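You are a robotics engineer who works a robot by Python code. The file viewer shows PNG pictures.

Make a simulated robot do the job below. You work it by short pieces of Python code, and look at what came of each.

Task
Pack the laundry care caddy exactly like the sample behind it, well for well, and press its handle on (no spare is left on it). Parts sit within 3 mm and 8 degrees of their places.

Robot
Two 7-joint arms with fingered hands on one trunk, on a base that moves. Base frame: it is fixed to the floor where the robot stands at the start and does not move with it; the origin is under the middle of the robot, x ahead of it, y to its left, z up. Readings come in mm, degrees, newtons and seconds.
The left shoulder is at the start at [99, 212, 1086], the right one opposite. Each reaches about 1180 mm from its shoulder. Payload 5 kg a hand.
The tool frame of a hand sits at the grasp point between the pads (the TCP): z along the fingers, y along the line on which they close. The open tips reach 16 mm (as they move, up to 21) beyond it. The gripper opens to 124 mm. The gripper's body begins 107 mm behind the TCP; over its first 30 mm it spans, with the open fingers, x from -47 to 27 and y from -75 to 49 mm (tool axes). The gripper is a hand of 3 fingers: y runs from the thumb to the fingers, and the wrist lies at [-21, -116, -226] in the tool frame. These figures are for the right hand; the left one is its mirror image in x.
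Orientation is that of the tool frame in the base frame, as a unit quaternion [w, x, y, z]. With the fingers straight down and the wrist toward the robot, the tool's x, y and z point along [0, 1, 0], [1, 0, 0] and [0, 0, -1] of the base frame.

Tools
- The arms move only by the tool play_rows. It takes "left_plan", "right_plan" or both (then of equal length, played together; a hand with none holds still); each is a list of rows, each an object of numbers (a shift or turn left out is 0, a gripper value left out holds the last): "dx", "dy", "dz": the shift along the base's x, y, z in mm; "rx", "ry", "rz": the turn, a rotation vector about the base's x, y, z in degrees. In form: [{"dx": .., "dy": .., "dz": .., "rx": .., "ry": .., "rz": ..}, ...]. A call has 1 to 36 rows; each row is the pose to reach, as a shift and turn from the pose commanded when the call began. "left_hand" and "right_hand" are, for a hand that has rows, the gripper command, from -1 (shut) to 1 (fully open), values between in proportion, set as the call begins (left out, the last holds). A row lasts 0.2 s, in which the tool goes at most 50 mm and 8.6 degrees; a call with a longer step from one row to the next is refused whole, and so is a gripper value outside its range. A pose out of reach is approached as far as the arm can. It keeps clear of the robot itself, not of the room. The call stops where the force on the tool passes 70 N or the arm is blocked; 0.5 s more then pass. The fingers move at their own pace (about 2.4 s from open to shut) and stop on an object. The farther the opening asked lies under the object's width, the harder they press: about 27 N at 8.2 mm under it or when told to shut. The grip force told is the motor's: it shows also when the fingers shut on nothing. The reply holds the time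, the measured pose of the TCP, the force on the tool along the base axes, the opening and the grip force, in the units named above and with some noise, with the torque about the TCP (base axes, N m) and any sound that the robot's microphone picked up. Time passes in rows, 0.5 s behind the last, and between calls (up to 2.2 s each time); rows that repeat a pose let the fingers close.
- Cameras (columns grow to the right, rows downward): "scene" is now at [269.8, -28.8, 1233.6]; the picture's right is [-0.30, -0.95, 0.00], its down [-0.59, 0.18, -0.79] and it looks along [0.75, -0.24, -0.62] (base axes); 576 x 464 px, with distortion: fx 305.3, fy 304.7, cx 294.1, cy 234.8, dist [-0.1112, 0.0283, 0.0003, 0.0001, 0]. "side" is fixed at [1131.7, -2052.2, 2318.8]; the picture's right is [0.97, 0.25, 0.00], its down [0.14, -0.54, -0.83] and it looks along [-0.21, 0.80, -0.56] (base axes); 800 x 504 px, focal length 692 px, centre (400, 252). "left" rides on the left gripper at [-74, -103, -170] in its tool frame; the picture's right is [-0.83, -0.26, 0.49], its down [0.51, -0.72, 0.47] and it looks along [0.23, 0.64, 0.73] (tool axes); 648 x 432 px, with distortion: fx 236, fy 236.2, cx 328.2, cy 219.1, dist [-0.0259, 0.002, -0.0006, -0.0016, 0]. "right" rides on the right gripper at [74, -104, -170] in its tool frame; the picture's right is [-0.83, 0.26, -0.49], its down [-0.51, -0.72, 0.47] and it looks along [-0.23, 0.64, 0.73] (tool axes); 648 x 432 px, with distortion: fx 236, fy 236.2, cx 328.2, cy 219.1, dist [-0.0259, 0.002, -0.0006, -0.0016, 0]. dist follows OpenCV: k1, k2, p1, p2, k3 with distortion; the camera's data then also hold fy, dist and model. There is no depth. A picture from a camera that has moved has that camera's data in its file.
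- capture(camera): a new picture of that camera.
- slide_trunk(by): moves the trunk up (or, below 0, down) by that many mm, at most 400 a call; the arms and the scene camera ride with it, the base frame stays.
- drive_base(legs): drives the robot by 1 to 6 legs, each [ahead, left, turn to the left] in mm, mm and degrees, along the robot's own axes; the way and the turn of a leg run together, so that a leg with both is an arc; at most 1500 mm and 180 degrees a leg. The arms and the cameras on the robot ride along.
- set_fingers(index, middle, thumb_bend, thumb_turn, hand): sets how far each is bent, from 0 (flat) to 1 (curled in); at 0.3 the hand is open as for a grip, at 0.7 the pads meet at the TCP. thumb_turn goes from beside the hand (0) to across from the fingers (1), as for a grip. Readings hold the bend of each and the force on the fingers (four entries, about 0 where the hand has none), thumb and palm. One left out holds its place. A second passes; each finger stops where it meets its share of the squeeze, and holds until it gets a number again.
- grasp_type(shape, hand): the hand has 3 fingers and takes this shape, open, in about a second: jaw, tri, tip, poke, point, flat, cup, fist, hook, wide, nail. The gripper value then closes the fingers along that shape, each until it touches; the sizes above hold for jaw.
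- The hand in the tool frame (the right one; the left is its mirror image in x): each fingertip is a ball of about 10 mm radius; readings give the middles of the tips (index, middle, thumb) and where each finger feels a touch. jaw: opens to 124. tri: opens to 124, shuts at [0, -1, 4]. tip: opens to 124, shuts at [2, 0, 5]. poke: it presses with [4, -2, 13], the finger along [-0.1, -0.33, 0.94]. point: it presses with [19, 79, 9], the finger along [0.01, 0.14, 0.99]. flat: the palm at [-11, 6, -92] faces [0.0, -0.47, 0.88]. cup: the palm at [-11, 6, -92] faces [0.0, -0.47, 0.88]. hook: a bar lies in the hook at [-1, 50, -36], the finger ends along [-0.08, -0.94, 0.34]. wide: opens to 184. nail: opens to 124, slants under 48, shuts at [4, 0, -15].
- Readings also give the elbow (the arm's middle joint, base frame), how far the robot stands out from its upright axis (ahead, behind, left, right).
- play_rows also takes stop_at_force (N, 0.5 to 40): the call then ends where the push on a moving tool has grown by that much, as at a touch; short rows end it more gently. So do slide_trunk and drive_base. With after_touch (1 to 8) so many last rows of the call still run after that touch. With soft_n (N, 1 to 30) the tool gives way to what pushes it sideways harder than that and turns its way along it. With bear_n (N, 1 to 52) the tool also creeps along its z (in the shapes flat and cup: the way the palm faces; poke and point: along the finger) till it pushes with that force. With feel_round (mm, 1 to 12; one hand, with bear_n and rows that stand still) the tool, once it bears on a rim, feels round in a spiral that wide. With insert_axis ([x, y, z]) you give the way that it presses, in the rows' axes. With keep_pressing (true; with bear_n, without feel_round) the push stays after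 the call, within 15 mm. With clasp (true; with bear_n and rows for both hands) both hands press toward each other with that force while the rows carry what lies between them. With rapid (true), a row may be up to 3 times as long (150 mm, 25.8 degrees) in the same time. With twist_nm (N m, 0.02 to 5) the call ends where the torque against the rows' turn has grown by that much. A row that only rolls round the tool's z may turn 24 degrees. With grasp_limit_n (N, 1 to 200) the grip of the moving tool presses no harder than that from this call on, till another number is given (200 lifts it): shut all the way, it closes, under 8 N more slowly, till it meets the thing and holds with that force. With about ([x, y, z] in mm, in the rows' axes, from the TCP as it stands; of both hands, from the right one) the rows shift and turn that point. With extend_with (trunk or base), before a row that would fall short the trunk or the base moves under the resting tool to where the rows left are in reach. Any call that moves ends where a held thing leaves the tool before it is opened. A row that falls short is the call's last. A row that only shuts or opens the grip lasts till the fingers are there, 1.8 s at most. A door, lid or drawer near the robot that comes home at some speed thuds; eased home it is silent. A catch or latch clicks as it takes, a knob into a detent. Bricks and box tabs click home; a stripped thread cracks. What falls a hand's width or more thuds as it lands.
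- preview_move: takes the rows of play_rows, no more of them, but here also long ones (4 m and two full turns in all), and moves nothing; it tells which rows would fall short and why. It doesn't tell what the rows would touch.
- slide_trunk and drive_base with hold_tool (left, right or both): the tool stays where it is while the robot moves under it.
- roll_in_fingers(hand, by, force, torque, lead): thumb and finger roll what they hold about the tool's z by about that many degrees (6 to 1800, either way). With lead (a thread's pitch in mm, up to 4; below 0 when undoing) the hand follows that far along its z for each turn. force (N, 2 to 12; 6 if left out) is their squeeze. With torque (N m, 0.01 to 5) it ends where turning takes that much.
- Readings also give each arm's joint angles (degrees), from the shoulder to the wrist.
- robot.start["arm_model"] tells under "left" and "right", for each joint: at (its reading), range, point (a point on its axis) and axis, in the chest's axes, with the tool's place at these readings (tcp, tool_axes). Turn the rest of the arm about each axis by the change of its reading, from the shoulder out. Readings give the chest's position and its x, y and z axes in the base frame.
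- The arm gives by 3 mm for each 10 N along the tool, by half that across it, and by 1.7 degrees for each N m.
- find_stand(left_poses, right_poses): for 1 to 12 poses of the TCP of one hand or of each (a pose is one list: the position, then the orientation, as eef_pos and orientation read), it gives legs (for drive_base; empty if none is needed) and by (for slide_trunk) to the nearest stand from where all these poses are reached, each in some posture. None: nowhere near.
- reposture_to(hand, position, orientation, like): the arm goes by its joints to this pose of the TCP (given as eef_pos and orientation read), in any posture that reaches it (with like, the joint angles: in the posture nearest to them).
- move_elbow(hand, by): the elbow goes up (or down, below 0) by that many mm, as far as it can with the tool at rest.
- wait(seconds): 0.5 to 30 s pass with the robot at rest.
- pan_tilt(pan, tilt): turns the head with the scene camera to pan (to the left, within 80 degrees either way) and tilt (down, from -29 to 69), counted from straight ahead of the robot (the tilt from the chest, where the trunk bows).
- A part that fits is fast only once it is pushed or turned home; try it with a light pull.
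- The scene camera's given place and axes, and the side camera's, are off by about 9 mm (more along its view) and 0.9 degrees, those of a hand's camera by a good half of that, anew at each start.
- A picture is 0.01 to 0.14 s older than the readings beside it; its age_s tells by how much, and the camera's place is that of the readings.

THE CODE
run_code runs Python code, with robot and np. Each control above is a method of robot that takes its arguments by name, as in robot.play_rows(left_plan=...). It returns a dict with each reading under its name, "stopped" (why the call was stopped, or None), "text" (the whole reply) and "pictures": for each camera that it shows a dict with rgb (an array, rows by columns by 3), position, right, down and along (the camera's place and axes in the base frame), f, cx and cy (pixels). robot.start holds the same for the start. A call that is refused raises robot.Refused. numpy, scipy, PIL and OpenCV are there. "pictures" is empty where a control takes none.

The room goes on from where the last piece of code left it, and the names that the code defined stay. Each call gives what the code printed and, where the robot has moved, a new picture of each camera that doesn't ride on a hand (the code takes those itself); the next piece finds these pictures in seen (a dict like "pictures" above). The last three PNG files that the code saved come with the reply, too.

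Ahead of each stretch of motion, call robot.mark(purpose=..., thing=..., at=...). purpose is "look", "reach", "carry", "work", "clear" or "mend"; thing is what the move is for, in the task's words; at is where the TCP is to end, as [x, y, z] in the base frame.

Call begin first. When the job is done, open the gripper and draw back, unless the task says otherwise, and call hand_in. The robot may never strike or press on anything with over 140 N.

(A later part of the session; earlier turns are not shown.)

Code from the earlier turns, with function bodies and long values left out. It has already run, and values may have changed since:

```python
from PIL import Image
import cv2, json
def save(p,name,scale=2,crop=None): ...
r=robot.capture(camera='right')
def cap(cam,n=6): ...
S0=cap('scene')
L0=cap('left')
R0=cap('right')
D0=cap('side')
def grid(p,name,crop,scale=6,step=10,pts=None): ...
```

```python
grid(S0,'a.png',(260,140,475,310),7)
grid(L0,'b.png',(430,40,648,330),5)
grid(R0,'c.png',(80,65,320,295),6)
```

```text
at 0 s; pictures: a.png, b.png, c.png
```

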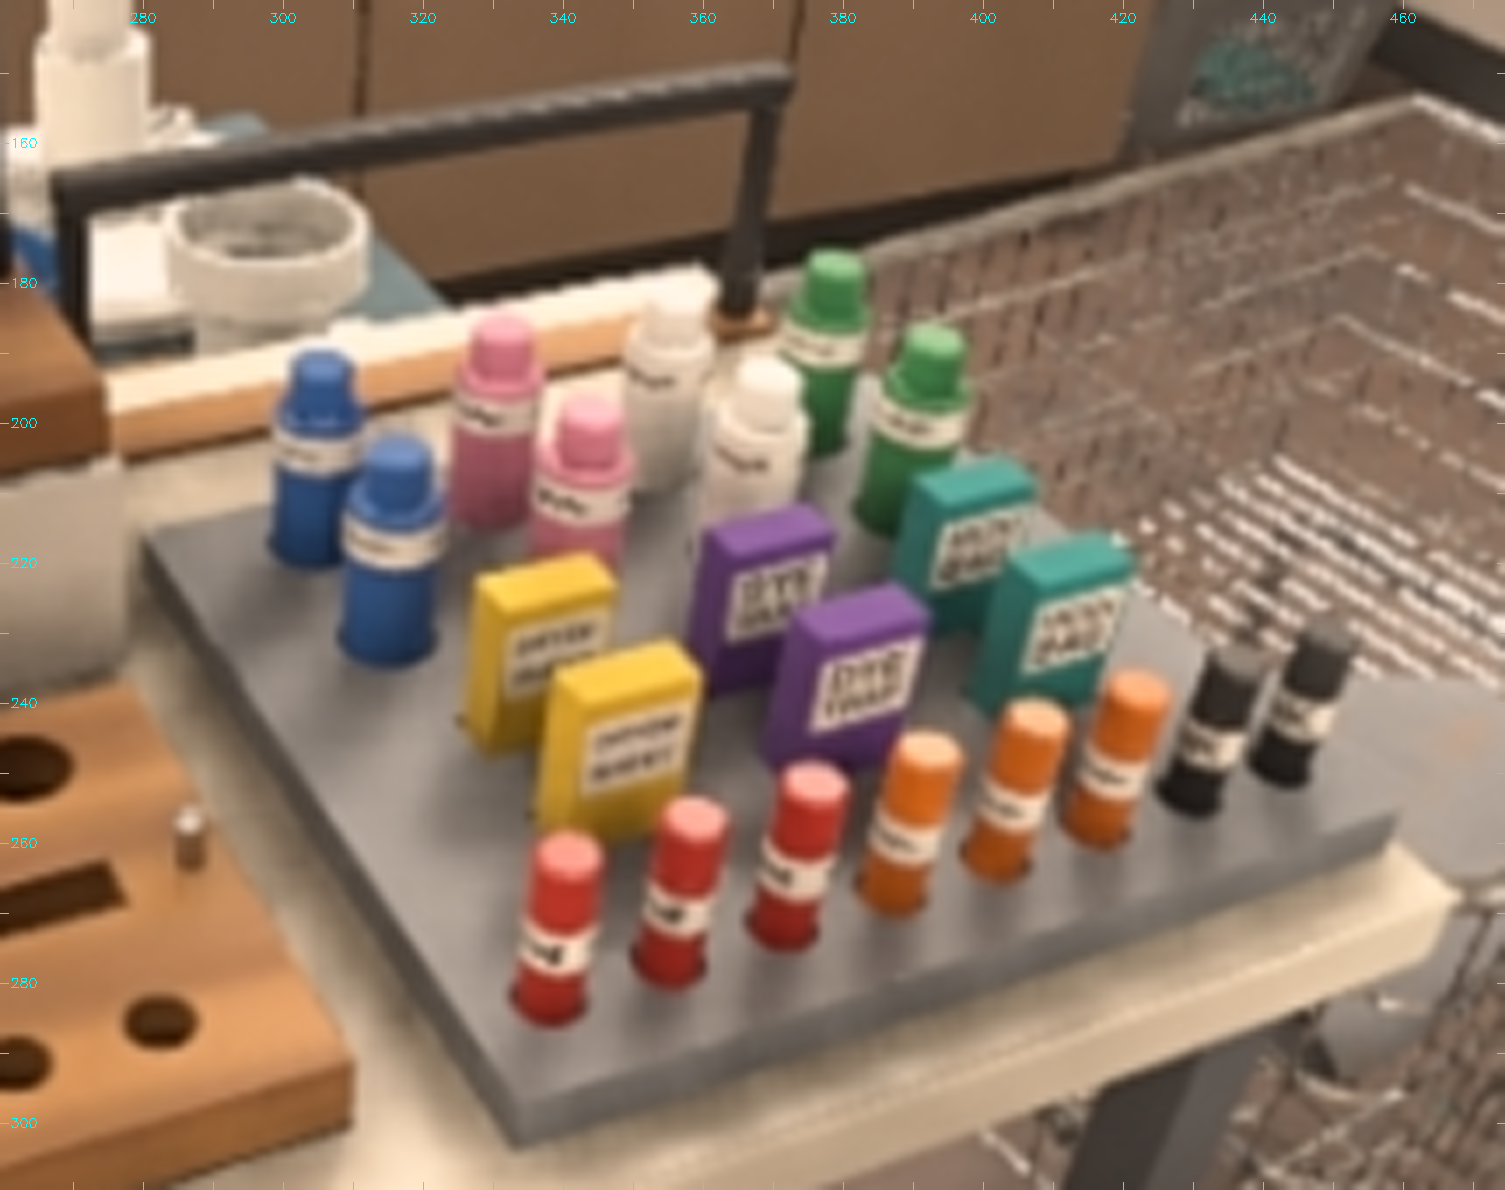

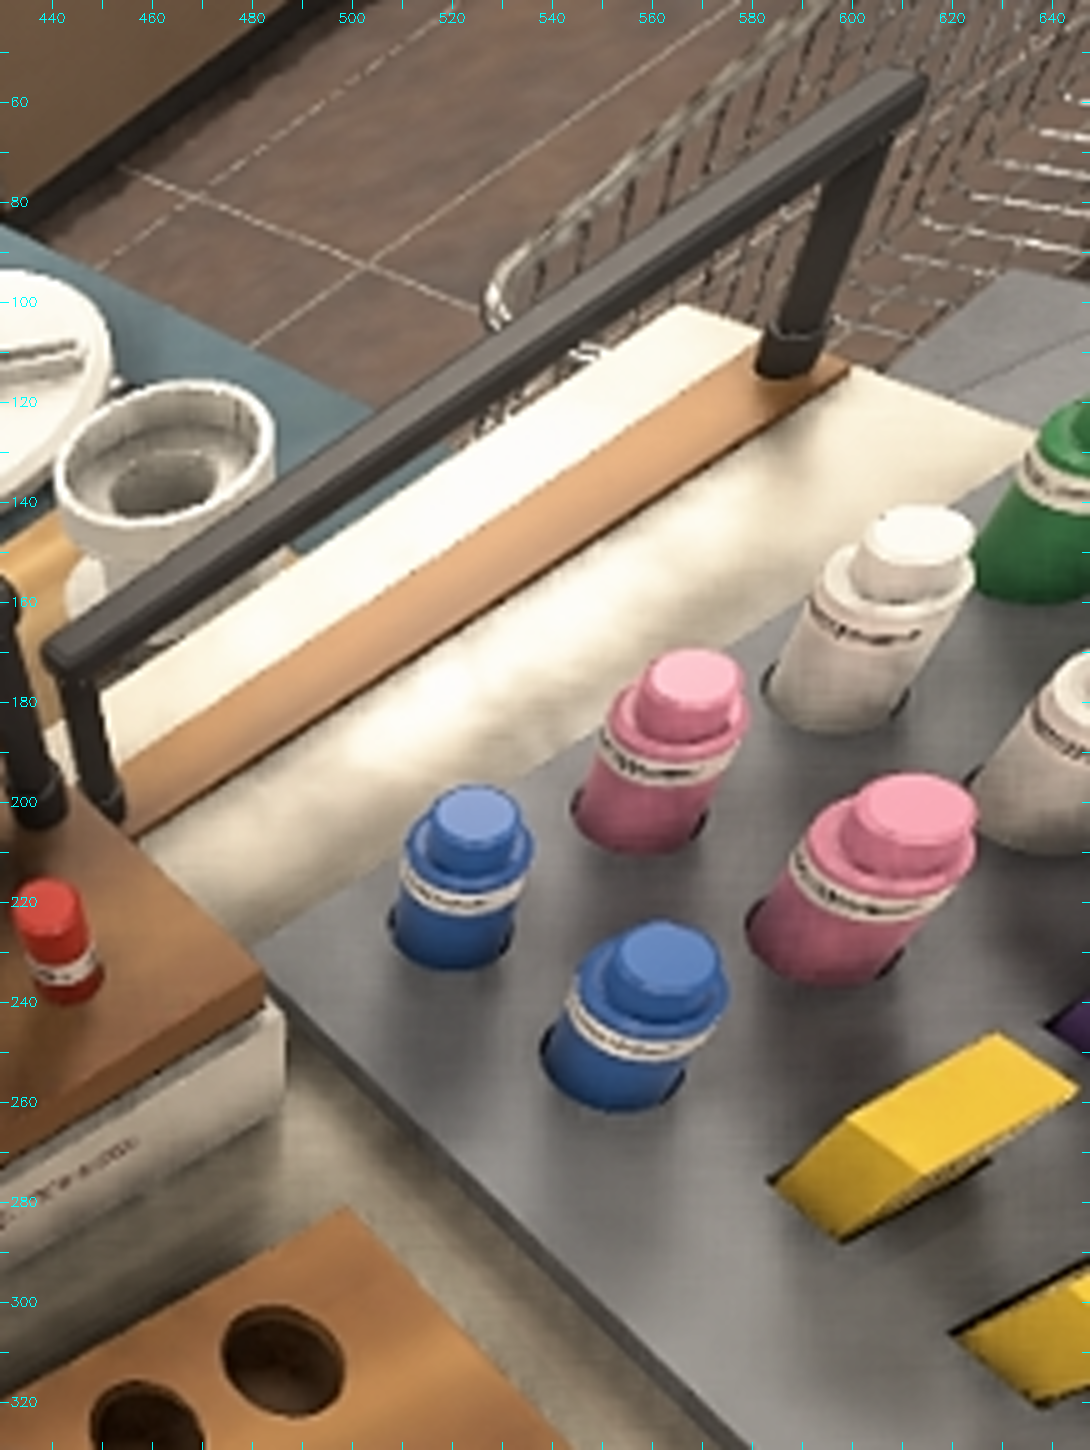

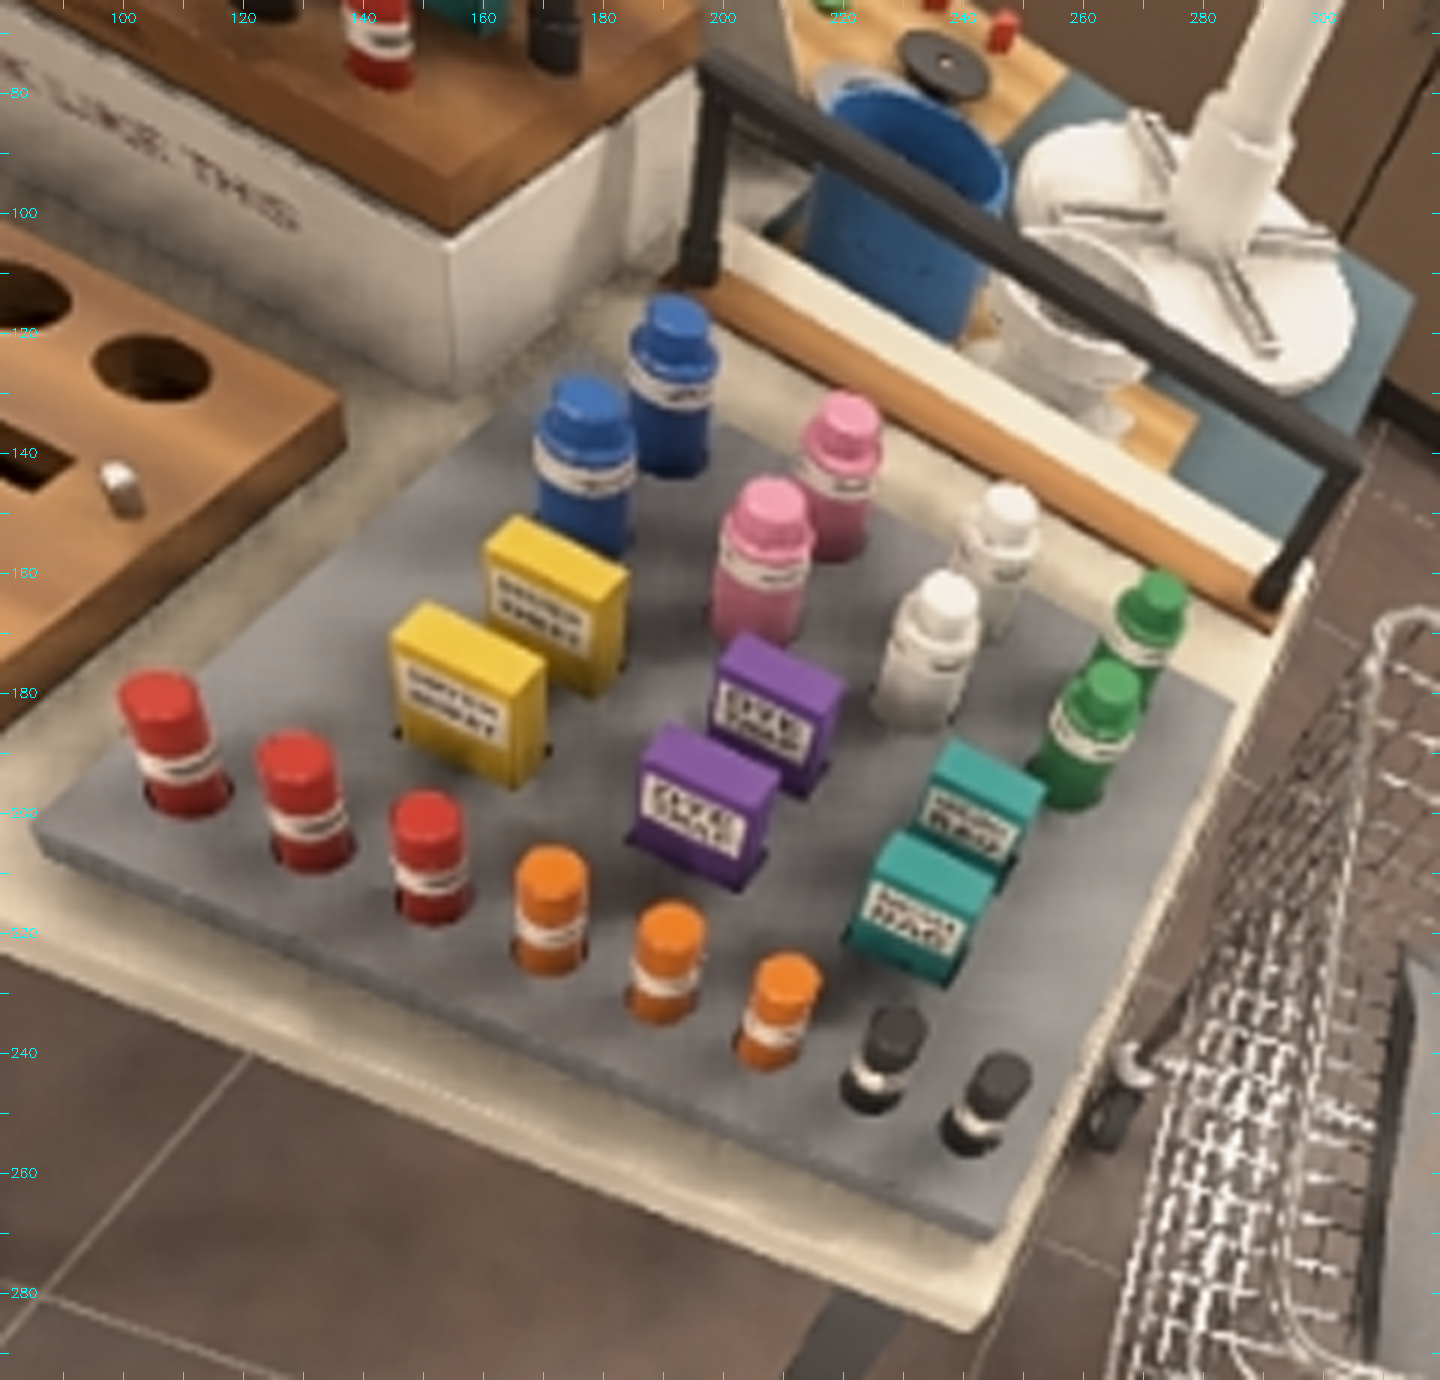

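```python
from scipy.spatial.transform import Rotation as Rot
from scipy.optimize import least_squares
np.set_printoptions(precision=1,suppress=True,linewidth=160)
OBS=[]
def add(view,crop,scale,d):
    for k,v in d.items():
        OBS.append((view,k,np.array([crop[0]+(v[0]+.5)/scale-.5,crop[1]+(v[1]+.5)/scale-.5])))
def quad(n,*c): return {n+s:p for s,p in zip(['BL','BR','FR','FL'],c) if p is not None}
def seq(n,l,s=0): return {f'{n}{i+s}':p for i,p in enumerate(l)}
add('S0',(110,230),7,{**seq('B',[(258,339),(431,296),(599,255),(761,215),(919,176),(1071,138)]),
 **seq('K',[(259,659),(429,613),(596,566),(757,521),(914,477),(1065,434),(1211,391)]),
 **quad('X0',(222,471),(383,432),(386,483),(226,526)),**quad('X1',(433,419),(587,378),(597,429),(441,469)),**quad('X2',(636,366),(785,327),(799,376),(647,416)),
 **quad('X3',(833,315),(975,277),(993,324),(849,363)),**quad('X4',(1019,265),(1158,229),(1180,273),(1039,311)),
 'P0':(113,483),'P1':(1240,188),**quad('C',(92,311),(1183,53),(1405,430),(72,818))})
add('L0',(325,270),5,{**seq('B',[(293,491),(415,426),(541,358),(673,286),(809,211)],1),
 **quad('X0',(208,730),(318,678),(347,752),(237,805)),**quad('X1',(354,659),(468,603),(506,678),(388,735)),**quad('X2',(506,582),(627,522),(670,598),(547,659)),
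 **quad('X3',(667,501),(794,438),(844,511),(714,577)),**quad('X4',(834,414),(965,346),(1026,418),(889,489)),
 'K6':(1152,620),'K5':(1000,690),'K4':(855,757),'P1':(1079,338),'CBR':(872,56),'CFR':(1449,683),'CBL':(40,524)})
add('R0',(0,50),8,{**seq('B',[(237,305),(448,411),(651,513),(843,611)],2),**quad('X4',(571,648),(744,733),(684,777),(501,690)),**quad('X3',(325,526),(511,617),(438,662),(245,570)),
 **quad('X2',(65,400),(259,495),(181,537),None),'K6':(489,874),'K5':(291,782),'K4':(86,688),'P1':(796,751),'CBR':(1094,649),'CFR':(582,1050)})
add('S0',(260,140),7,{**seq('T',[(570,852),(695,817),(815,783),(928,751),(1036,719),(1140,688),(1238,659),(1327,632)]),
 'blueB':(322,364),'blueF':(399,451),'pinkB':(504,327),'pinkF':(593,410),'whiteF':(770,371),'greenB':(836,265),'greenF':(934,339),
 **quad('yelB',(474,573),(590,553),(617,583),(495,606)),**quad('yelF',(548,665),(672,641),(701,672),(573,701)),**quad('purB',(700,527),(811,504),(836,531),(724,555)),
 **quad('purF',(788,605),(900,583),(930,614),(815,640)),**quad('teaB',(912,476),(1008,455),(1035,482),(938,503)),**quad('teaF',(1005,553),(1104,532),(1133,560),(1033,585)),
 'trayFL':(517,1106),'trayBL':(142,538),'trayFR':(1398,812),'HL':(62,175),'HR':(785,67),'HfR':(738,310)})
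add('R0',(80,65),6,{**seq('T',[(160,697),(296,756),(427,817),(552,871),(672,927),(788,978),(897,1029),(1001,1076)]),
 'blueB':(677,312),'blueF':(588,394),'pinkB':(848,409),'pinkF':(774,497),'whiteB':(1009,500),'whiteF':(947,590),'greenB':(1163,589),'greenF':(1112,679),
 **quad('yelB',(519,517),(629,570),(596,602),(484,546)),**quad('yelF',(428,603),(546,659),(511,694),(390,637)),**quad('purB',(744,632),(846,683),(821,716),(714,665)),
 **quad('purF',(669,726),(780,776),(753,814),(639,760)),**quad('teaB',(952,741),(1047,787),(1028,823),(928,775)),**quad('teaF',(896,832),(997,880),(975,917),(872,868)),
 'trayFL':(32,826),'trayFR':(996,1230),'trayBR':(1236,708),'HL':(706,58),'HR':(1355,461),'HfR':(1269,598),'HfL':(699,277)})
add('L0',(430,40),5,{'blueB':(476,813),'blueF':(667,956),'pinkB':(694,677),'pinkF':(916,806),'whiteB':(918,535),**quad('yelB',(848,1116),(998,1033),(1078,1090),(918,1177)),'HL':(52,648),'HR':(908,72),'HfR':(783,362),'trayBL':(252,948)})
add('D0',(340,200),7,{**seq('T',[(295,545),(283,583),(268,624),(254,664),(240,706),(227,750),(211,797),(198,846)]),'blueF':(577,577),'blueB':(683,587),'pinkF':(558,651),'pinkB':(665,660),'whiteF':(540,727),'whiteB':(651,737),'greenF':(520,810),'greenB':(634,821),
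 **seq('B',[(612,306),(603,347),(592,390),(581,434),(570,479),(559,524)]),**seq('K',[(434,287),(425,321),(414,357),(404,393),(392,431),(381,469),(370,508)]),'P0':(529,250),'P1':(457,525),'HL':(902,517),'HR':(851,888),'HfR':(841,1031),'trayFR':(138,942),'trayBR':(672,998),'CFL':(396,247),'CBL':(664,269)})
V={'S0':S0,'L0':L0,'R0':R0,'D0':D0}
CAL={c:np.zeros(6) for c in ['scene','left','right','side']}
def camRT(p,cal=None):
    if cal is None: cal=CAL[p['cam']]
    R=np.array([p['right'],p['down'],p['along']]).T
    u,s,vt=np.linalg.svd(R);R=u@vt
    t=np.array(p['position'])+R@cal[:3]
    R=R@Rot.from_rotvec(np.radians(cal[3:6])).as_matrix()
    if 'adj' in p:
        t=t+p['adj'][:3]; R=Rot.from_rotvec(np.radians(p['adj'][3:])).as_matrix()@R
    return R,t
def projRT(p,X,R,t):
    X=np.asarray(X,float);c=(X-t)@R
    x=c[...,0]/c[...,2];y=c[...,1]/c[...,2]
    k1,k2,p1,p2,k3=p.get('dist',np.zeros(5))
    r2=x*x+y*y;g=1+k1*r2+k2*r2*r2+k3*r2**3
    xd=x*g+2*p1*x*y+p2*(r2+2*x*x);yd=y*g+p1*(r2+2*y*y)+2*p2*x*y
    return np.stack([p['f']*xd+p['cx'],p.get('fy',p['f'])*yd+p['cy']],-1)+PPO
PPO=np.array([0.,0.])
def proj(p,X,cal=None): return projRT(p,X,*camRT(p,cal))
def ray(p,uv):
    R,t=camRT(p)
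    K=np.array([[p['f'],0,p['cx']],[0,p.get('fy',p['f']),p['cy']],[0,0,1]])
    uv=np.asarray(uv,float)-PPO
    n=cv2.undistortPointsIter(uv.reshape(-1,1,2),K,np.array(p.get('dist',np.zeros(5)),float),None,None,(3,50,1e-9)).reshape(-1,2)
    d=np.c_[n,np.ones(len(n))]@R.T
    return t,(d/np.linalg.norm(d,axis=1)[:,None]).reshape(uv.shape[:-1]+(3,))
def onz(p,uv,z):
    t,d=ray(p,uv); return t+d*((z-t[2])/d[...,2])[...,None]
def tri(obs):
    A=np.zeros((3,3));b=np.zeros(3)
    for p,uv in obs:
        t,d=ray(p,uv);M=np.eye(3)-np.outer(d,d);A+=M;b+=M@t
    return np.linalg.solve(A,b)
names=sorted({k for v,k,u in OBS if sum(1 for a,b,c in OBS if b==k)>1})
P={k:tri([(V[v],u) for v,kk,u in OBS if kk==k]) for k in names}
cams=list(CAL)
sig={'scene':[5,5,7,.55,.55,.55],'side':[5,5,7,.55,.55,.55],'left':[3,3,4,.3,.3,.3],'right':[3,3,4,.3,.3,.3]}
idx={k:i for i,k in enumerate(names)}
def res(x):
    X=x[24:].reshape(-1,3);out=[]
    for v in V:
        o=[(idx[k],u) for vv,k,u in OBS if vv==v and k in idx]
        ci=cams.index(V[v]['cam'])
        out.append(((proj(V[v],X[[a for a,b in o]],x[ci*6:ci*6+6])-np.array([b for a,b in o]))/.3).ravel())
    for i,c in enumerate(cams): out.append(x[i*6:i*6+6]/sig[c])
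    for grp in [[k for k in names if k[0] in 'BKXC'],[k for k in names if k[0]=='T']]:
        z=X[[idx[k] for k in grp],2];out.append((z-z.mean())/.3)
    return np.concatenate(out)
x0=np.r_[np.zeros(24),np.concatenate([P[k] for k in names])]
s=least_squares(res,x0,loss='soft_l1')
print(np.sqrt(np.mean(s.fun**2)))
for i,c in enumerate(cams): CAL[c]=s.x[i*6:i*6+6];print(c,np.round(CAL[c],2).tolist())
P={k:s.x[24:].reshape(-1,3)[idx[k]] for k in names}
for k in names: print(k,P[k])
```

```text
0.7827684229483609
scene [-1.13, -0.04, 11.24, 0.54, 0.11, -0.49]
left [-0.2, -0.78, 2.65, -0.16, -0.04, -0.09]
right [0.26, 1.82, -2.51, -0.36, 0.12, -0.62]
side [-1.04, -3.65, 0.31, -0.35, 0.08, -0.2]
B0 [684.7  99.6 865.3]
B1 [688.3  58.5 865.3]
B2 [691.7  17.9 865.3]
B3 [695.2 -22.6 865.3]
B4 [698.8 -63.4 865.4]
B5 [ 702.3 -103.9  865.4]
CBL [705.2 140.6 865.4]
CBR [ 730.  -141.1  865.2]
CFL [557.2 127.4 865.3]
CFR [ 582.2 -153.9  865.3]
HL [ 885.7 -160.6  945. ]
HR [ 908.2 -428.5  943.5]
HfR [ 908.6 -423.5  848. ]
K0 [587.1  93.3 865.3]
K1 [590.1  58.8 865.3]
K2 [593.3  23.9 865.3]
K3 [596.4 -10.6 865.3]
K4 [599.5 -45.5 865.3]
K5 [602.4 -80.  865.3]
K6 [ 605.3 -114.9  865.4]
P0 [632.6 123.2 878.5]
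P1 [ 655.6 -135.8  879.8]
T0 [ 592.1 -206.5  905.1]
T1 [ 595.1 -238.7  905.1]
T2 [ 597.6 -271.6  905.1]
T3 [ 600.5 -304.   905.1]
T4 [ 603.2 -336.6  905.1]
T5 [ 606.2 -369.5  905.1]
T6 [ 608.6 -402.1  905.1]
T7 [ 611.6 -434.1  904.9]
X0BL [643.2 104.8 865.3]
X0BR [645.9  69.4 865.3]
X0FL [626.2 102.8 865.3]
X0FR [629.4  68.4 865.3]
X1BL [647.1  58.1 865.2]
X1BR [650.   23.1 865.3]
X1FL [630.   56.3 865.4]
X1FR [633.   21.6 865.3]
X2BL [651.4  11.6 865.2]
X2BR [654.2 -23.5 865.3]
X2FL [633.9  10.  865.3]
X2FR [637.1 -24.8 865.2]
X3BL [655.4 -35.1 865.2]
X3BR [658.1 -70.2 865.3]
X3FL [637.9 -36.6 865.3]
X3FR [641.1 -71.4 865.2]
X4BL [659.5 -81.5 865.2]
X4BR [ 662.4 -116.3  865.3]
X4FL [642.1 -82.9 865.3]
X4FR [ 645.3 -118.1  865.3]
blueB [ 788.4 -214.3  922.7]
blueF [ 737.2 -218.8  922.4]
greenB [ 803.6 -392.1  922.4]
greenF [ 752.4 -396.2  922.3]
pinkB [ 793.  -273.1  923.2]
pinkF [ 742.3 -278.1  922.4]
purBBL [ 702.7 -294.9  905.1]
purBBR [ 703.4 -329.   906.9]
purBFL [ 687.6 -294.8  905. ]
purBFR [ 689.1 -329.2  906.2]
purFBL [ 659.7 -298.5  907. ]
purFBR [ 661.6 -332.4  907.2]
purFFL [ 645.5 -298.8  905.8]
purFFR [ 646.9 -333.2  906.4]
teaBBL [ 707.2 -364.6  906.4]
teaBBR [ 709.7 -397.8  907. ]
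teaBFL [ 692.6 -364.4  905.8]
teaBFR [ 695.7 -398.8  905.2]
teaFBL [ 665.9 -368.4  906.6]
teaFBR [ 668.2 -401.8  906.5]
teaFFL [ 652.1 -368.8  904.9]
teaFFR [ 654.1 -402.2  905.5]
trayBL [ 812.  -169.2  854.8]
trayBR [ 831.7 -436.9  860.6]
trayFL [ 564.5 -186.7  857.2]
trayFR [ 587.9 -457.6  856.4]
whiteB [ 798.2 -331.8  923.1]
whiteF [ 746.8 -336.9  923.3]
yelBBL [ 695.7 -226.1  906.8]
yelBBR [ 698.2 -259.3  906.5]
yelBFL [ 680.4 -226.4  906.6]
yelBFR [ 682.8 -259.8  906.9]
yelFBL [ 655.2 -229.   906.1]
yelFBR [ 656.3 -262.9  906.8]
yelFFL [ 640.4 -229.2  905.7]
yelFFR [ 641.1 -263.5  907.5]
at 0 s; pictures: none, as the robot has not moved
```

```python
def cp(crop,scale,v): return np.array([crop[0]+(v[0]+.5)/scale-.5,crop[1]+(v[1]+.5)/scale-.5])
for n,a,b in [('s2',(601,447),(343,907)),('s3',(761,418),(474,820)),('s4',(916,391),(612,733)),('s6',(1213,340),(897,547)),('FRtop',(1403,515),(1158,622)),('b1',(443,226),(97,620)),('b3',(778,175),(348,440)),('b5',(1095,127),(623,245)),('hand',(1265,35),(830,145)),('boxBL',(1041,262),(641,447)),('boxBR',(1178,243),(764,368)),('foot',(1262,390),(888,432))]:
    print(n,tri([(S0,cp((100,130),8,a)),(L0,cp((290,130),6,b))]))
def ortho(p,z,xr,yr,s=6):
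    xs=np.arange(xr[1],xr[0],-1/s);ys=np.arange(yr[1],yr[0],-1/s)
    G=np.stack(np.meshgrid(xs,ys,indexing='ij')+(np.full((len(xs),len(ys)),z),),-1) if isinstance(np.meshgrid(xs,ys),tuple) else np.stack(np.meshgrid(xs,ys,indexing='ij')+[np.full((len(xs),len(ys)),z)],-1)
    uv=proj(p,G).astype(np.float32)
    return cv2.remap(p['rgb'],uv[...,0],uv[...,1],cv2.INTER_CUBIC)
def orthogrid(p,z,xr,yr,s=6,pts=None,step=10):
    im=ortho(p,z,xr,yr,s).copy();H,W=im.shape[:2]
    for y in range(int(np.ceil(yr[0]/step))*step,int(yr[1]),step):
        X=int((yr[1]-y)*s);cv2.line(im,(X,0),(X,8),(0,255,255),1)
        if y%(2*step)==0:cv2.putText(im,str(y),(X-14,22),0,.45,(0,255,255),1)
    for x in range(int(np.ceil(xr[0]/step))*step,int(xr[1]),step):
        Y=int((xr[1]-x)*s);cv2.line(im,(0,Y),(8,Y),(0,255,255),1)
        if x%(2*step)==0:cv2.putText(im,str(x),(10,Y+4),0,.45,(0,255,255),1)
    for q in (pts or []):
        cv2.drawMarker(im,(int(round((yr[1]-q[1])*s)),int(round((xr[1]-q[0])*s))),(0,255,0),cv2.MARKER_CROSS,11,1)
    return im
Image.fromarray(orthogrid(L0,865.3,(560,740),(-160,60),6)).save('a.png')
grid(D0,'b.png',(290,110,490,290),7)
grid(S0,'c.png',(60,0,260,170),6)
```

```text
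s2 [781.3  29.  978. ]
s3 [785.4  -5.3 977.4]
s4 [788.4 -39.7 977.1]
s6 [ 795.4 -108.3  976.4]
FRtop [ 772.7 -147.1  935.8]
b1 [875.   62.5 995.1]
b3 [882.6 -16.8 994.7]
b5 [889.5 -96.9 995. ]
hand [ 853.2 -135.9 1027.1]
boxBL [848.3 -75.9 977.8]
boxBR [ 850.4 -109.2  977.4]
foot [ 844.7 -128.4  936.7]
at 0 s; pictures: a.png, b.png, c.png
```

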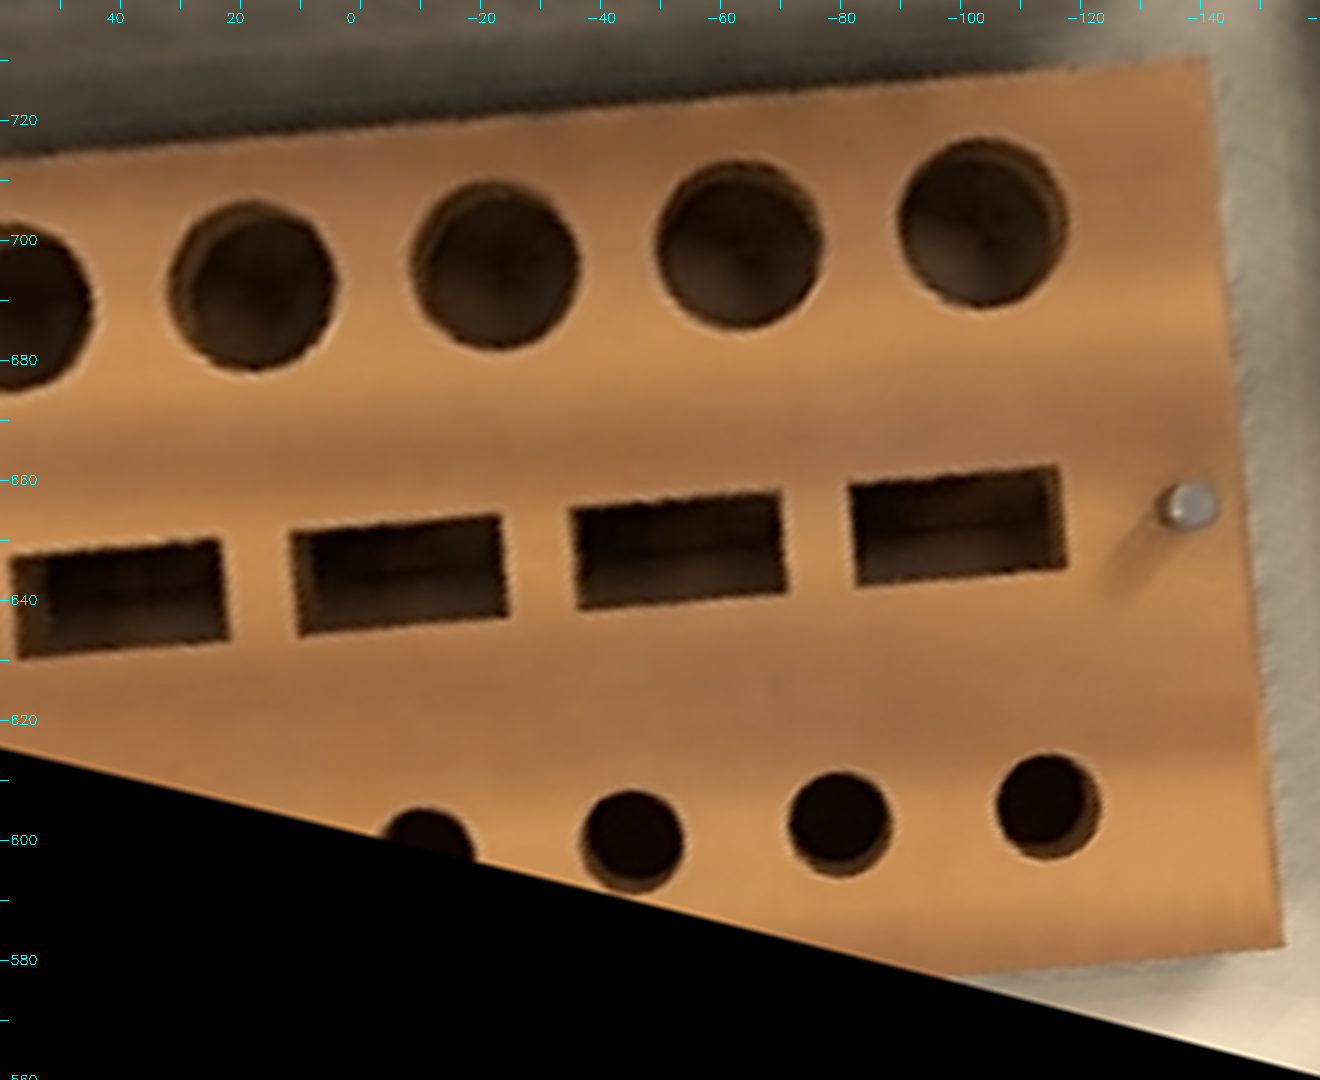

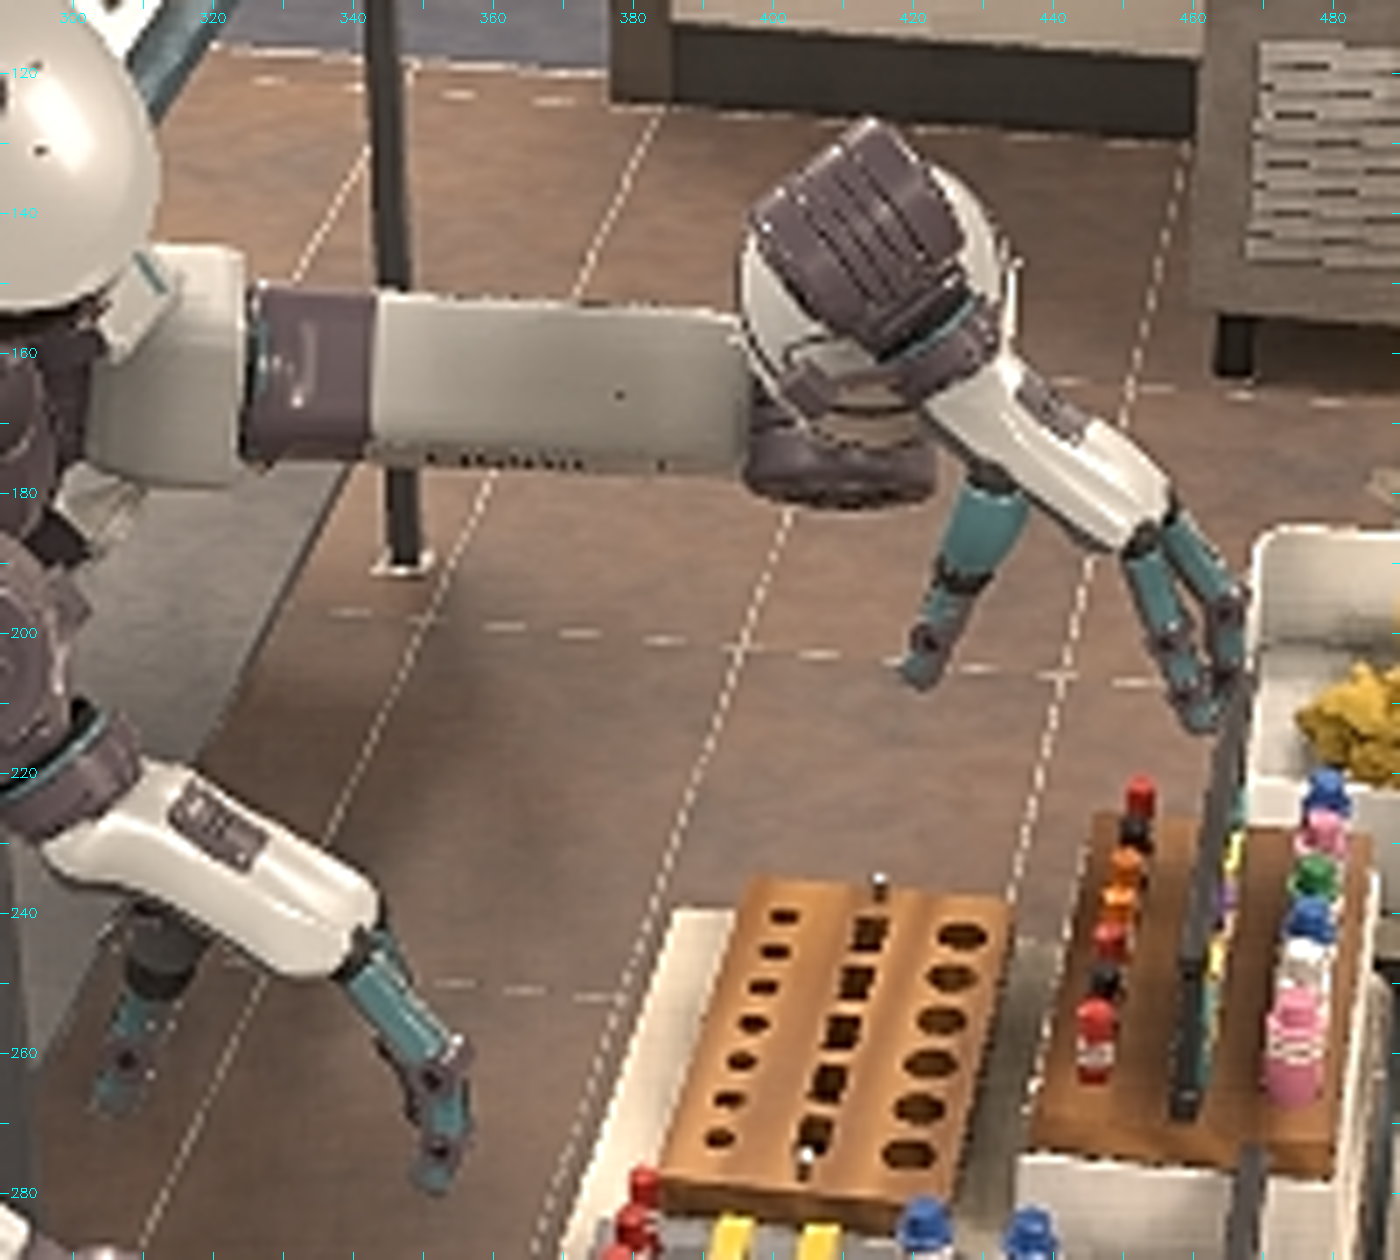

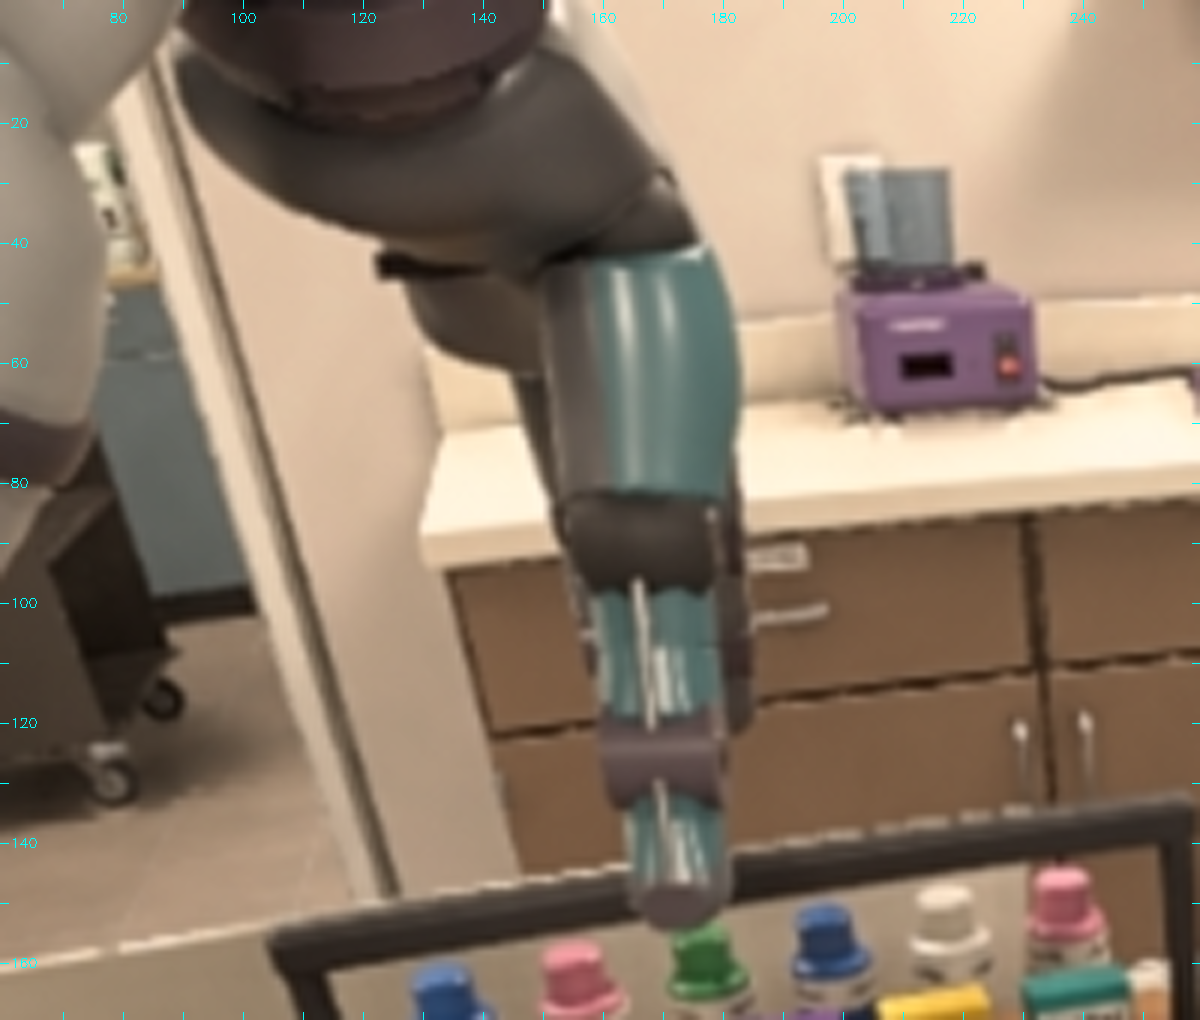

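```python
for z in (850,900,950):
    print(z,onz(D0,[470,187],z),onz(D0,[466,222],z),onz(S0,[62,208],z),onz(S0,[25,265],z),onz(L0,[270,325],z),onz(L0,[157,413],z))
def q2R(q): return Rot.from_quat([q[1],q[2],q[3],q[0]])
def R2q(R):
    q=R.as_quat();return [q[3],q[0],q[1],q[2]]
R_DOWN=Rot.from_matrix(np.array([[0,1,0],[1,0,0],[0,0,-1]]).T)
def ori(yaw,pitch=0,roll=0): return Rot.from_euler('z',yaw,degrees=True)*Rot.from_euler('y',-pitch,degrees=True)*Rot.from_euler('x',roll,degrees=True)*R_DOWN
CMD={h:[np.array(robot.start[h+'_eef_pos'],float),R_DOWN] for h in ('left','right')}
def row(h,p,R):
    d=np.array(p)-CMD[h][0];r=np.degrees((R*CMD[h][1].inv()).as_rotvec())
    return dict(dx=float(d[0]),dy=float(d[1]),dz=float(d[2]),rx=float(r[0]),ry=float(r[1]),rz=float(r[2]))
def simcam(h,p,R):
    src=L0 if h=='left' else R0
    p0=np.array(robot.start[h+'_eef_pos']);M=(R*R_DOWN.inv())
    q=dict(src);q['position']=np.array(p)+M.apply(src['position']-p0)
    for k in('right','down','along'):q[k]=M.apply(src[k])
    return q
for p,yaw,pit in [((640,250,1010),-70,20),((640,250,1000),-60,25),((620,240,1000),-65,30)]:
    R=ori(yaw,pit);c=simcam('left',p,R)
    print(p,yaw,pit,c['position'],[proj(c,x) for x in (P['B0'],P['K0'],P['B5'],P['K6'],P['T0'],P['greenB'],P['blueB'])])
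    print(robot.preview_move(left_plan=[row('left',p,R)])['text'])
for p in [(790,-214,960),(790,-214,915),(685,100,915),(587,93,900),(610,-434,900),(897,-295,940)]:
    print(robot.preview_move(right_plan=[row('right',p,ori(5))])['text'])
```

```text
850 [764.  604.6 850. ] [797.7 313.5 850. ] [1010.6  331.3  850. ] [803.  342.5 850. ] [833.9 264.2 850. ] [765.5 611.8 850. ]
900 [776.4 514.4 900. ] [809.  233.2 900. ] [913.5 283.3 900. ] [733.4 293.  900. ] [811.  223.7 900. ] [751.1 528.3 900. ]
950 [788.9 424.2 950. ] [820.3 152.9 950. ] [816.3 235.3 950. ] [663.8 243.5 950. ] [788.1 183.2 950. ] [736.6 444.7 950. ]
(640, 250, 1010) -70 20 [ 516.1  371.3 1134. ] [array([368.8, 252.2]), array([425.9, 234.7]), array([369.8, 188.8]), array([409.4, 170.1]), array([406.8, 135.3]), array([342.2, 138.4]), array([335.9, 162. ])]
every row is in reach
left fingertips at the last pose, as now bent (base frame): [[654.0, 182.0, 1031.0], [678.0, 189.0, 1030.0], [617.0, 312.0, 984.0]]
(640, 250, 1000) -60 25 [ 491.8  356.7 1109.9] [array([386.1, 251.8]), array([449., 240.]), array([399.9, 186.1]), array([445. , 168.9]), array([447.2, 130.9]), array([380.2, 132.2]), array([368.9, 156.1])]
every row is in reach
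left fingertips at the last pose, as now bent (base frame): [[665.0, 187.0, 1027.0], [687.0, 199.0, 1026.0], [607.0, 305.0, 968.0]]
(620, 240, 1000) -65 30 [ 477.9  367.4 1095. ] [array([372.1, 270.9]), array([431. , 256.7]), array([385.9, 208.7]), array([427.2, 191.5]), array([427.8, 156.8]), array([367.5, 159.9]), array([356.5, 181.5])]
every row is in reach
left fingertips at the last pose, as now bent (base frame): [[638.0, 178.0, 1032.0], [661.0, 187.0, 1032.0], [594.0, 295.0, 963.0]]
every row is in reach
right fingertips at the last pose, as now bent (base frame): [[860.0, -199.0, 956.0], [863.0, -224.0, 955.0], [718.0, -221.0, 958.0]]
every row is in reach
right fingertips at the last pose, as now bent (base frame): [[860.0, -199.0, 911.0], [863.0, -224.0, 910.0], [718.0, -221.0, 913.0]]
right hand would fall short: row 1 (row 1: joint 2 at its end (1 is at the shoulder); short by 80.0 mm and 0.0 degrees; another posture of the arm reaches the last pose; with extend_with the robot looks for a place from which the rows are in reach)
right fingertips at the last pose, as now bent (base frame): [[755.0, 115.0, 911.0], [758.0, 90.0, 910.0], [613.0, 93.0, 913.0]]
right hand would fall short: row 1 (row 1: joint 2 at its end (1 is at the shoulder); short by 72.0 mm and 0.0 degrees; another posture of the arm reaches the last pose; with extend_with the robot looks for a place from which the rows are in reach)
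right fingertips at the last pose, as now bent (base frame): [[657.0, 108.0, 896.0], [660.0, 83.0, 895.0], [515.0, 86.0, 898.0]]
every row is in reach
right fingertips at the last pose, as now bent (base frame): [[680.0, -419.0, 896.0], [683.0, -444.0, 895.0], [538.0, -441.0, 898.0]]
every row is in reach
right fingertips at the last pose, as now bent (base frame): [[967.0, -280.0, 936.0], [970.0, -305.0, 935.0], [825.0, -302.0, 938.0]]
at 0 s; pictures: scene, side
```

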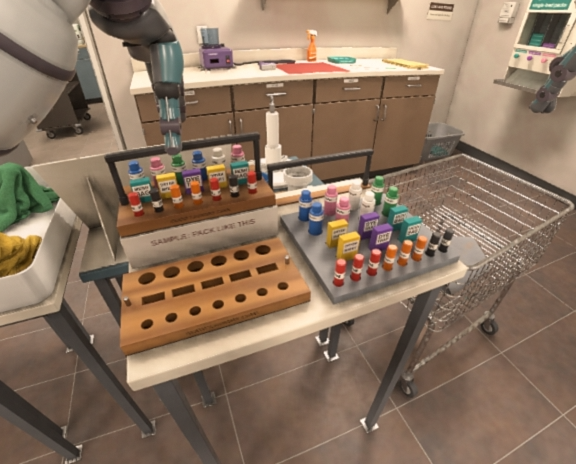

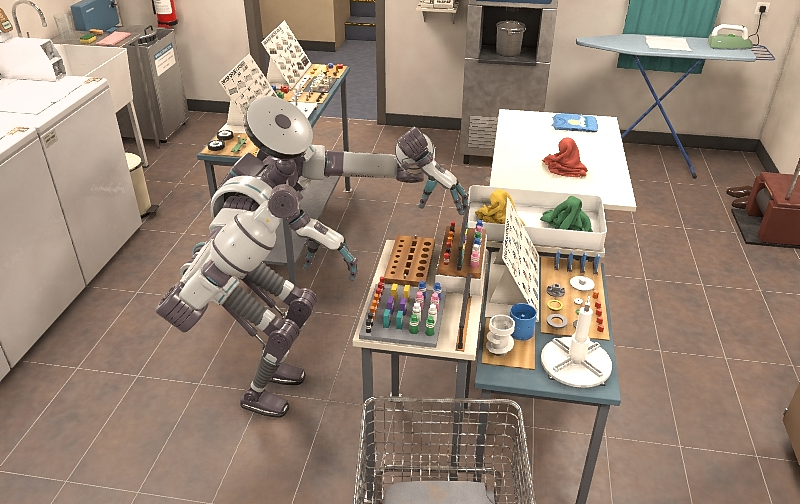

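```python
AM=robot.start['arm_model']
CH=[np.array(robot.start['chest position']),np.array(robot.start['chest axes']).T]
def fk(h,q,ch=None):
    ch=ch or CH;m=AM[h];R=np.eye(3);t=np.zeros(3);pts=[]
    for i in range(7):
        p=np.array(m['point'][i]);pts.append(R@p+t)
        a=np.array(m['axis'][i]);Ri=Rot.from_rotvec(a/np.linalg.norm(a)*np.radians(q[i]-m['at'][i])).as_matrix()
        t=t+R@(p-Ri@p);R=R@Ri
    tcp=R@np.array(m['tcp'])+t;A=R@np.array(m['tool_axes']).T
    return ch[0]+ch[1]@tcp,Rot.from_matrix(ch[1]@A),[ch[0]+ch[1]@p for p in pts]
print(fk('right',robot.start['right_joint angles'])[0],fk('right',robot.start['right_joint angles'])[2])
def ik(h,p,R,q0,ch=None,w=.02):
    rg=np.array(AM[h]['range'])
    def f(q):
        a,b,_=fk(h,q,ch);return np.r_[a-p,np.degrees((b*R.inv()).as_rotvec())*5,w*(q-q0)]
    s=least_squares(f,np.clip(q0,rg[:,0]+1,rg[:,1]-1),bounds=(rg[:,0],rg[:,1]))
    return s.x,np.linalg.norm(s.fun[:6])
q=np.array(robot.start['right_joint angles'])
for p in [(790,-214,960),(700,-100,915),(690,0,915),(685,100,915),(587,93,900)]:
    q,e=ik('right',np.array(p),ori(5),q);print(p,q,round(e,1),fk('right',q)[2][3])
rng=np.random.default_rng(0)
for i in range(14):
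    rg=np.array(AM['right']['range']);q,e=ik('right',np.array((587,93,900)),ori(5),rng.uniform(rg[:,0],rg[:,1]))
    if e<2: print(q,fk('right',q)[2][3])
poses=[list(p)+R2q(ori(5)) for p in [(790,-214,915),(685,100,915),(587,93,900),(610,-434,900),(897,-295,940),(803,-392,915),(587,93,960)]]
print(robot.find_stand(right_poses=poses)['text'])
for y in (-50,0,30):
    print(y,robot.preview_move(right_plan=[row('right',(790,-214,960),ori(5)),row('right',(690,y,915),ori(5)),row('right',(590,y,915),ori(5))])['text'])
```

```text
[ 518.6 -504.3 1136.8] [array([  97.7, -127.8, 1087.5]), array([  97.7, -211.5, 1087.5]), array([  98.7, -354.1, 1071. ]), array([ 125.9, -689.5, 1058.1]), array([ 223.6, -658.9, 1161.9]), array([ 403.1, -525.7, 1362.4]), array([ 436.1, -525.6, 1318.5])]
(790, -214, 960) [-15.2 130.9  52.1 109.9  78.7 -52.7  59.5] 0.0 [ 373.2 -554.3 1279.2]
(700, -100, 915) [-18.1 137.8  55.  123.7  67.6 -58.5  83.5] 0.0 [ 413.5 -511.  1289.4]
(690, 0, 915) [-26.7 147.   66.6 121.3  66.8 -67.6  90.1] 0.0 [ 477.3 -444.4 1266.1]
(685, 100, 915) [-48.2 147.   90.  121.1  58.1 -79.2  85.8] 53.4 [ 516.5 -441.9 1128.7]
(587, 93, 900) [-48.6 147.   90.  132.4  57.8 -85.9  95. ] 46.9 [ 516.8 -441.9 1125.7]
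[ 170.    12.3 -125.2  128.4   71.5  -57.   115.4] [ 453.7 -285.  1400.7]
[ 108.3   19.9  -68.   128.4 -134.3  113.4  -96.8] [ 540.8 -343.2  959. ]
[ 152.    21.1 -108.7  128.4 -113.6   76.4  -72.6] [ 515.3 -352.4 1277.2]
[ 106.2   19.1  -66.   128.4   44.  -115.    81.3] [ 537.7 -336.9  943.1]
[ 115.6   22.2  -74.8  128.4   50.7 -107.6   88.7] [ 547.7 -360.5 1013.6]
legs: []
by: 0.0
-50 every row is in reach
right fingertips at the last pose, as now bent (base frame): [[660.0, -35.0, 911.0], [663.0, -60.0, 910.0], [518.0, -57.0, 913.0]]
0 every row is in reach
right fingertips at the last pose, as now bent (base frame): [[660.0, 15.0, 911.0], [663.0, -10.0, 910.0], [518.0, -7.0, 913.0]]
30 right hand would fall short: row 2, 3 (row 2: joint 2 at its end (1 is at the shoulder); short by 6.0 mm and 0.0 degrees; another posture of the arm reaches the last pose; with extend_with the robot looks for a place from which the rows are in reach)
right fingertips at the last pose, as now bent (base frame): [[660.0, 45.0, 911.0], [663.0, 20.0, 910.0], [518.0, 23.0, 913.0]]
at 0 s; pictures: scene, side
```

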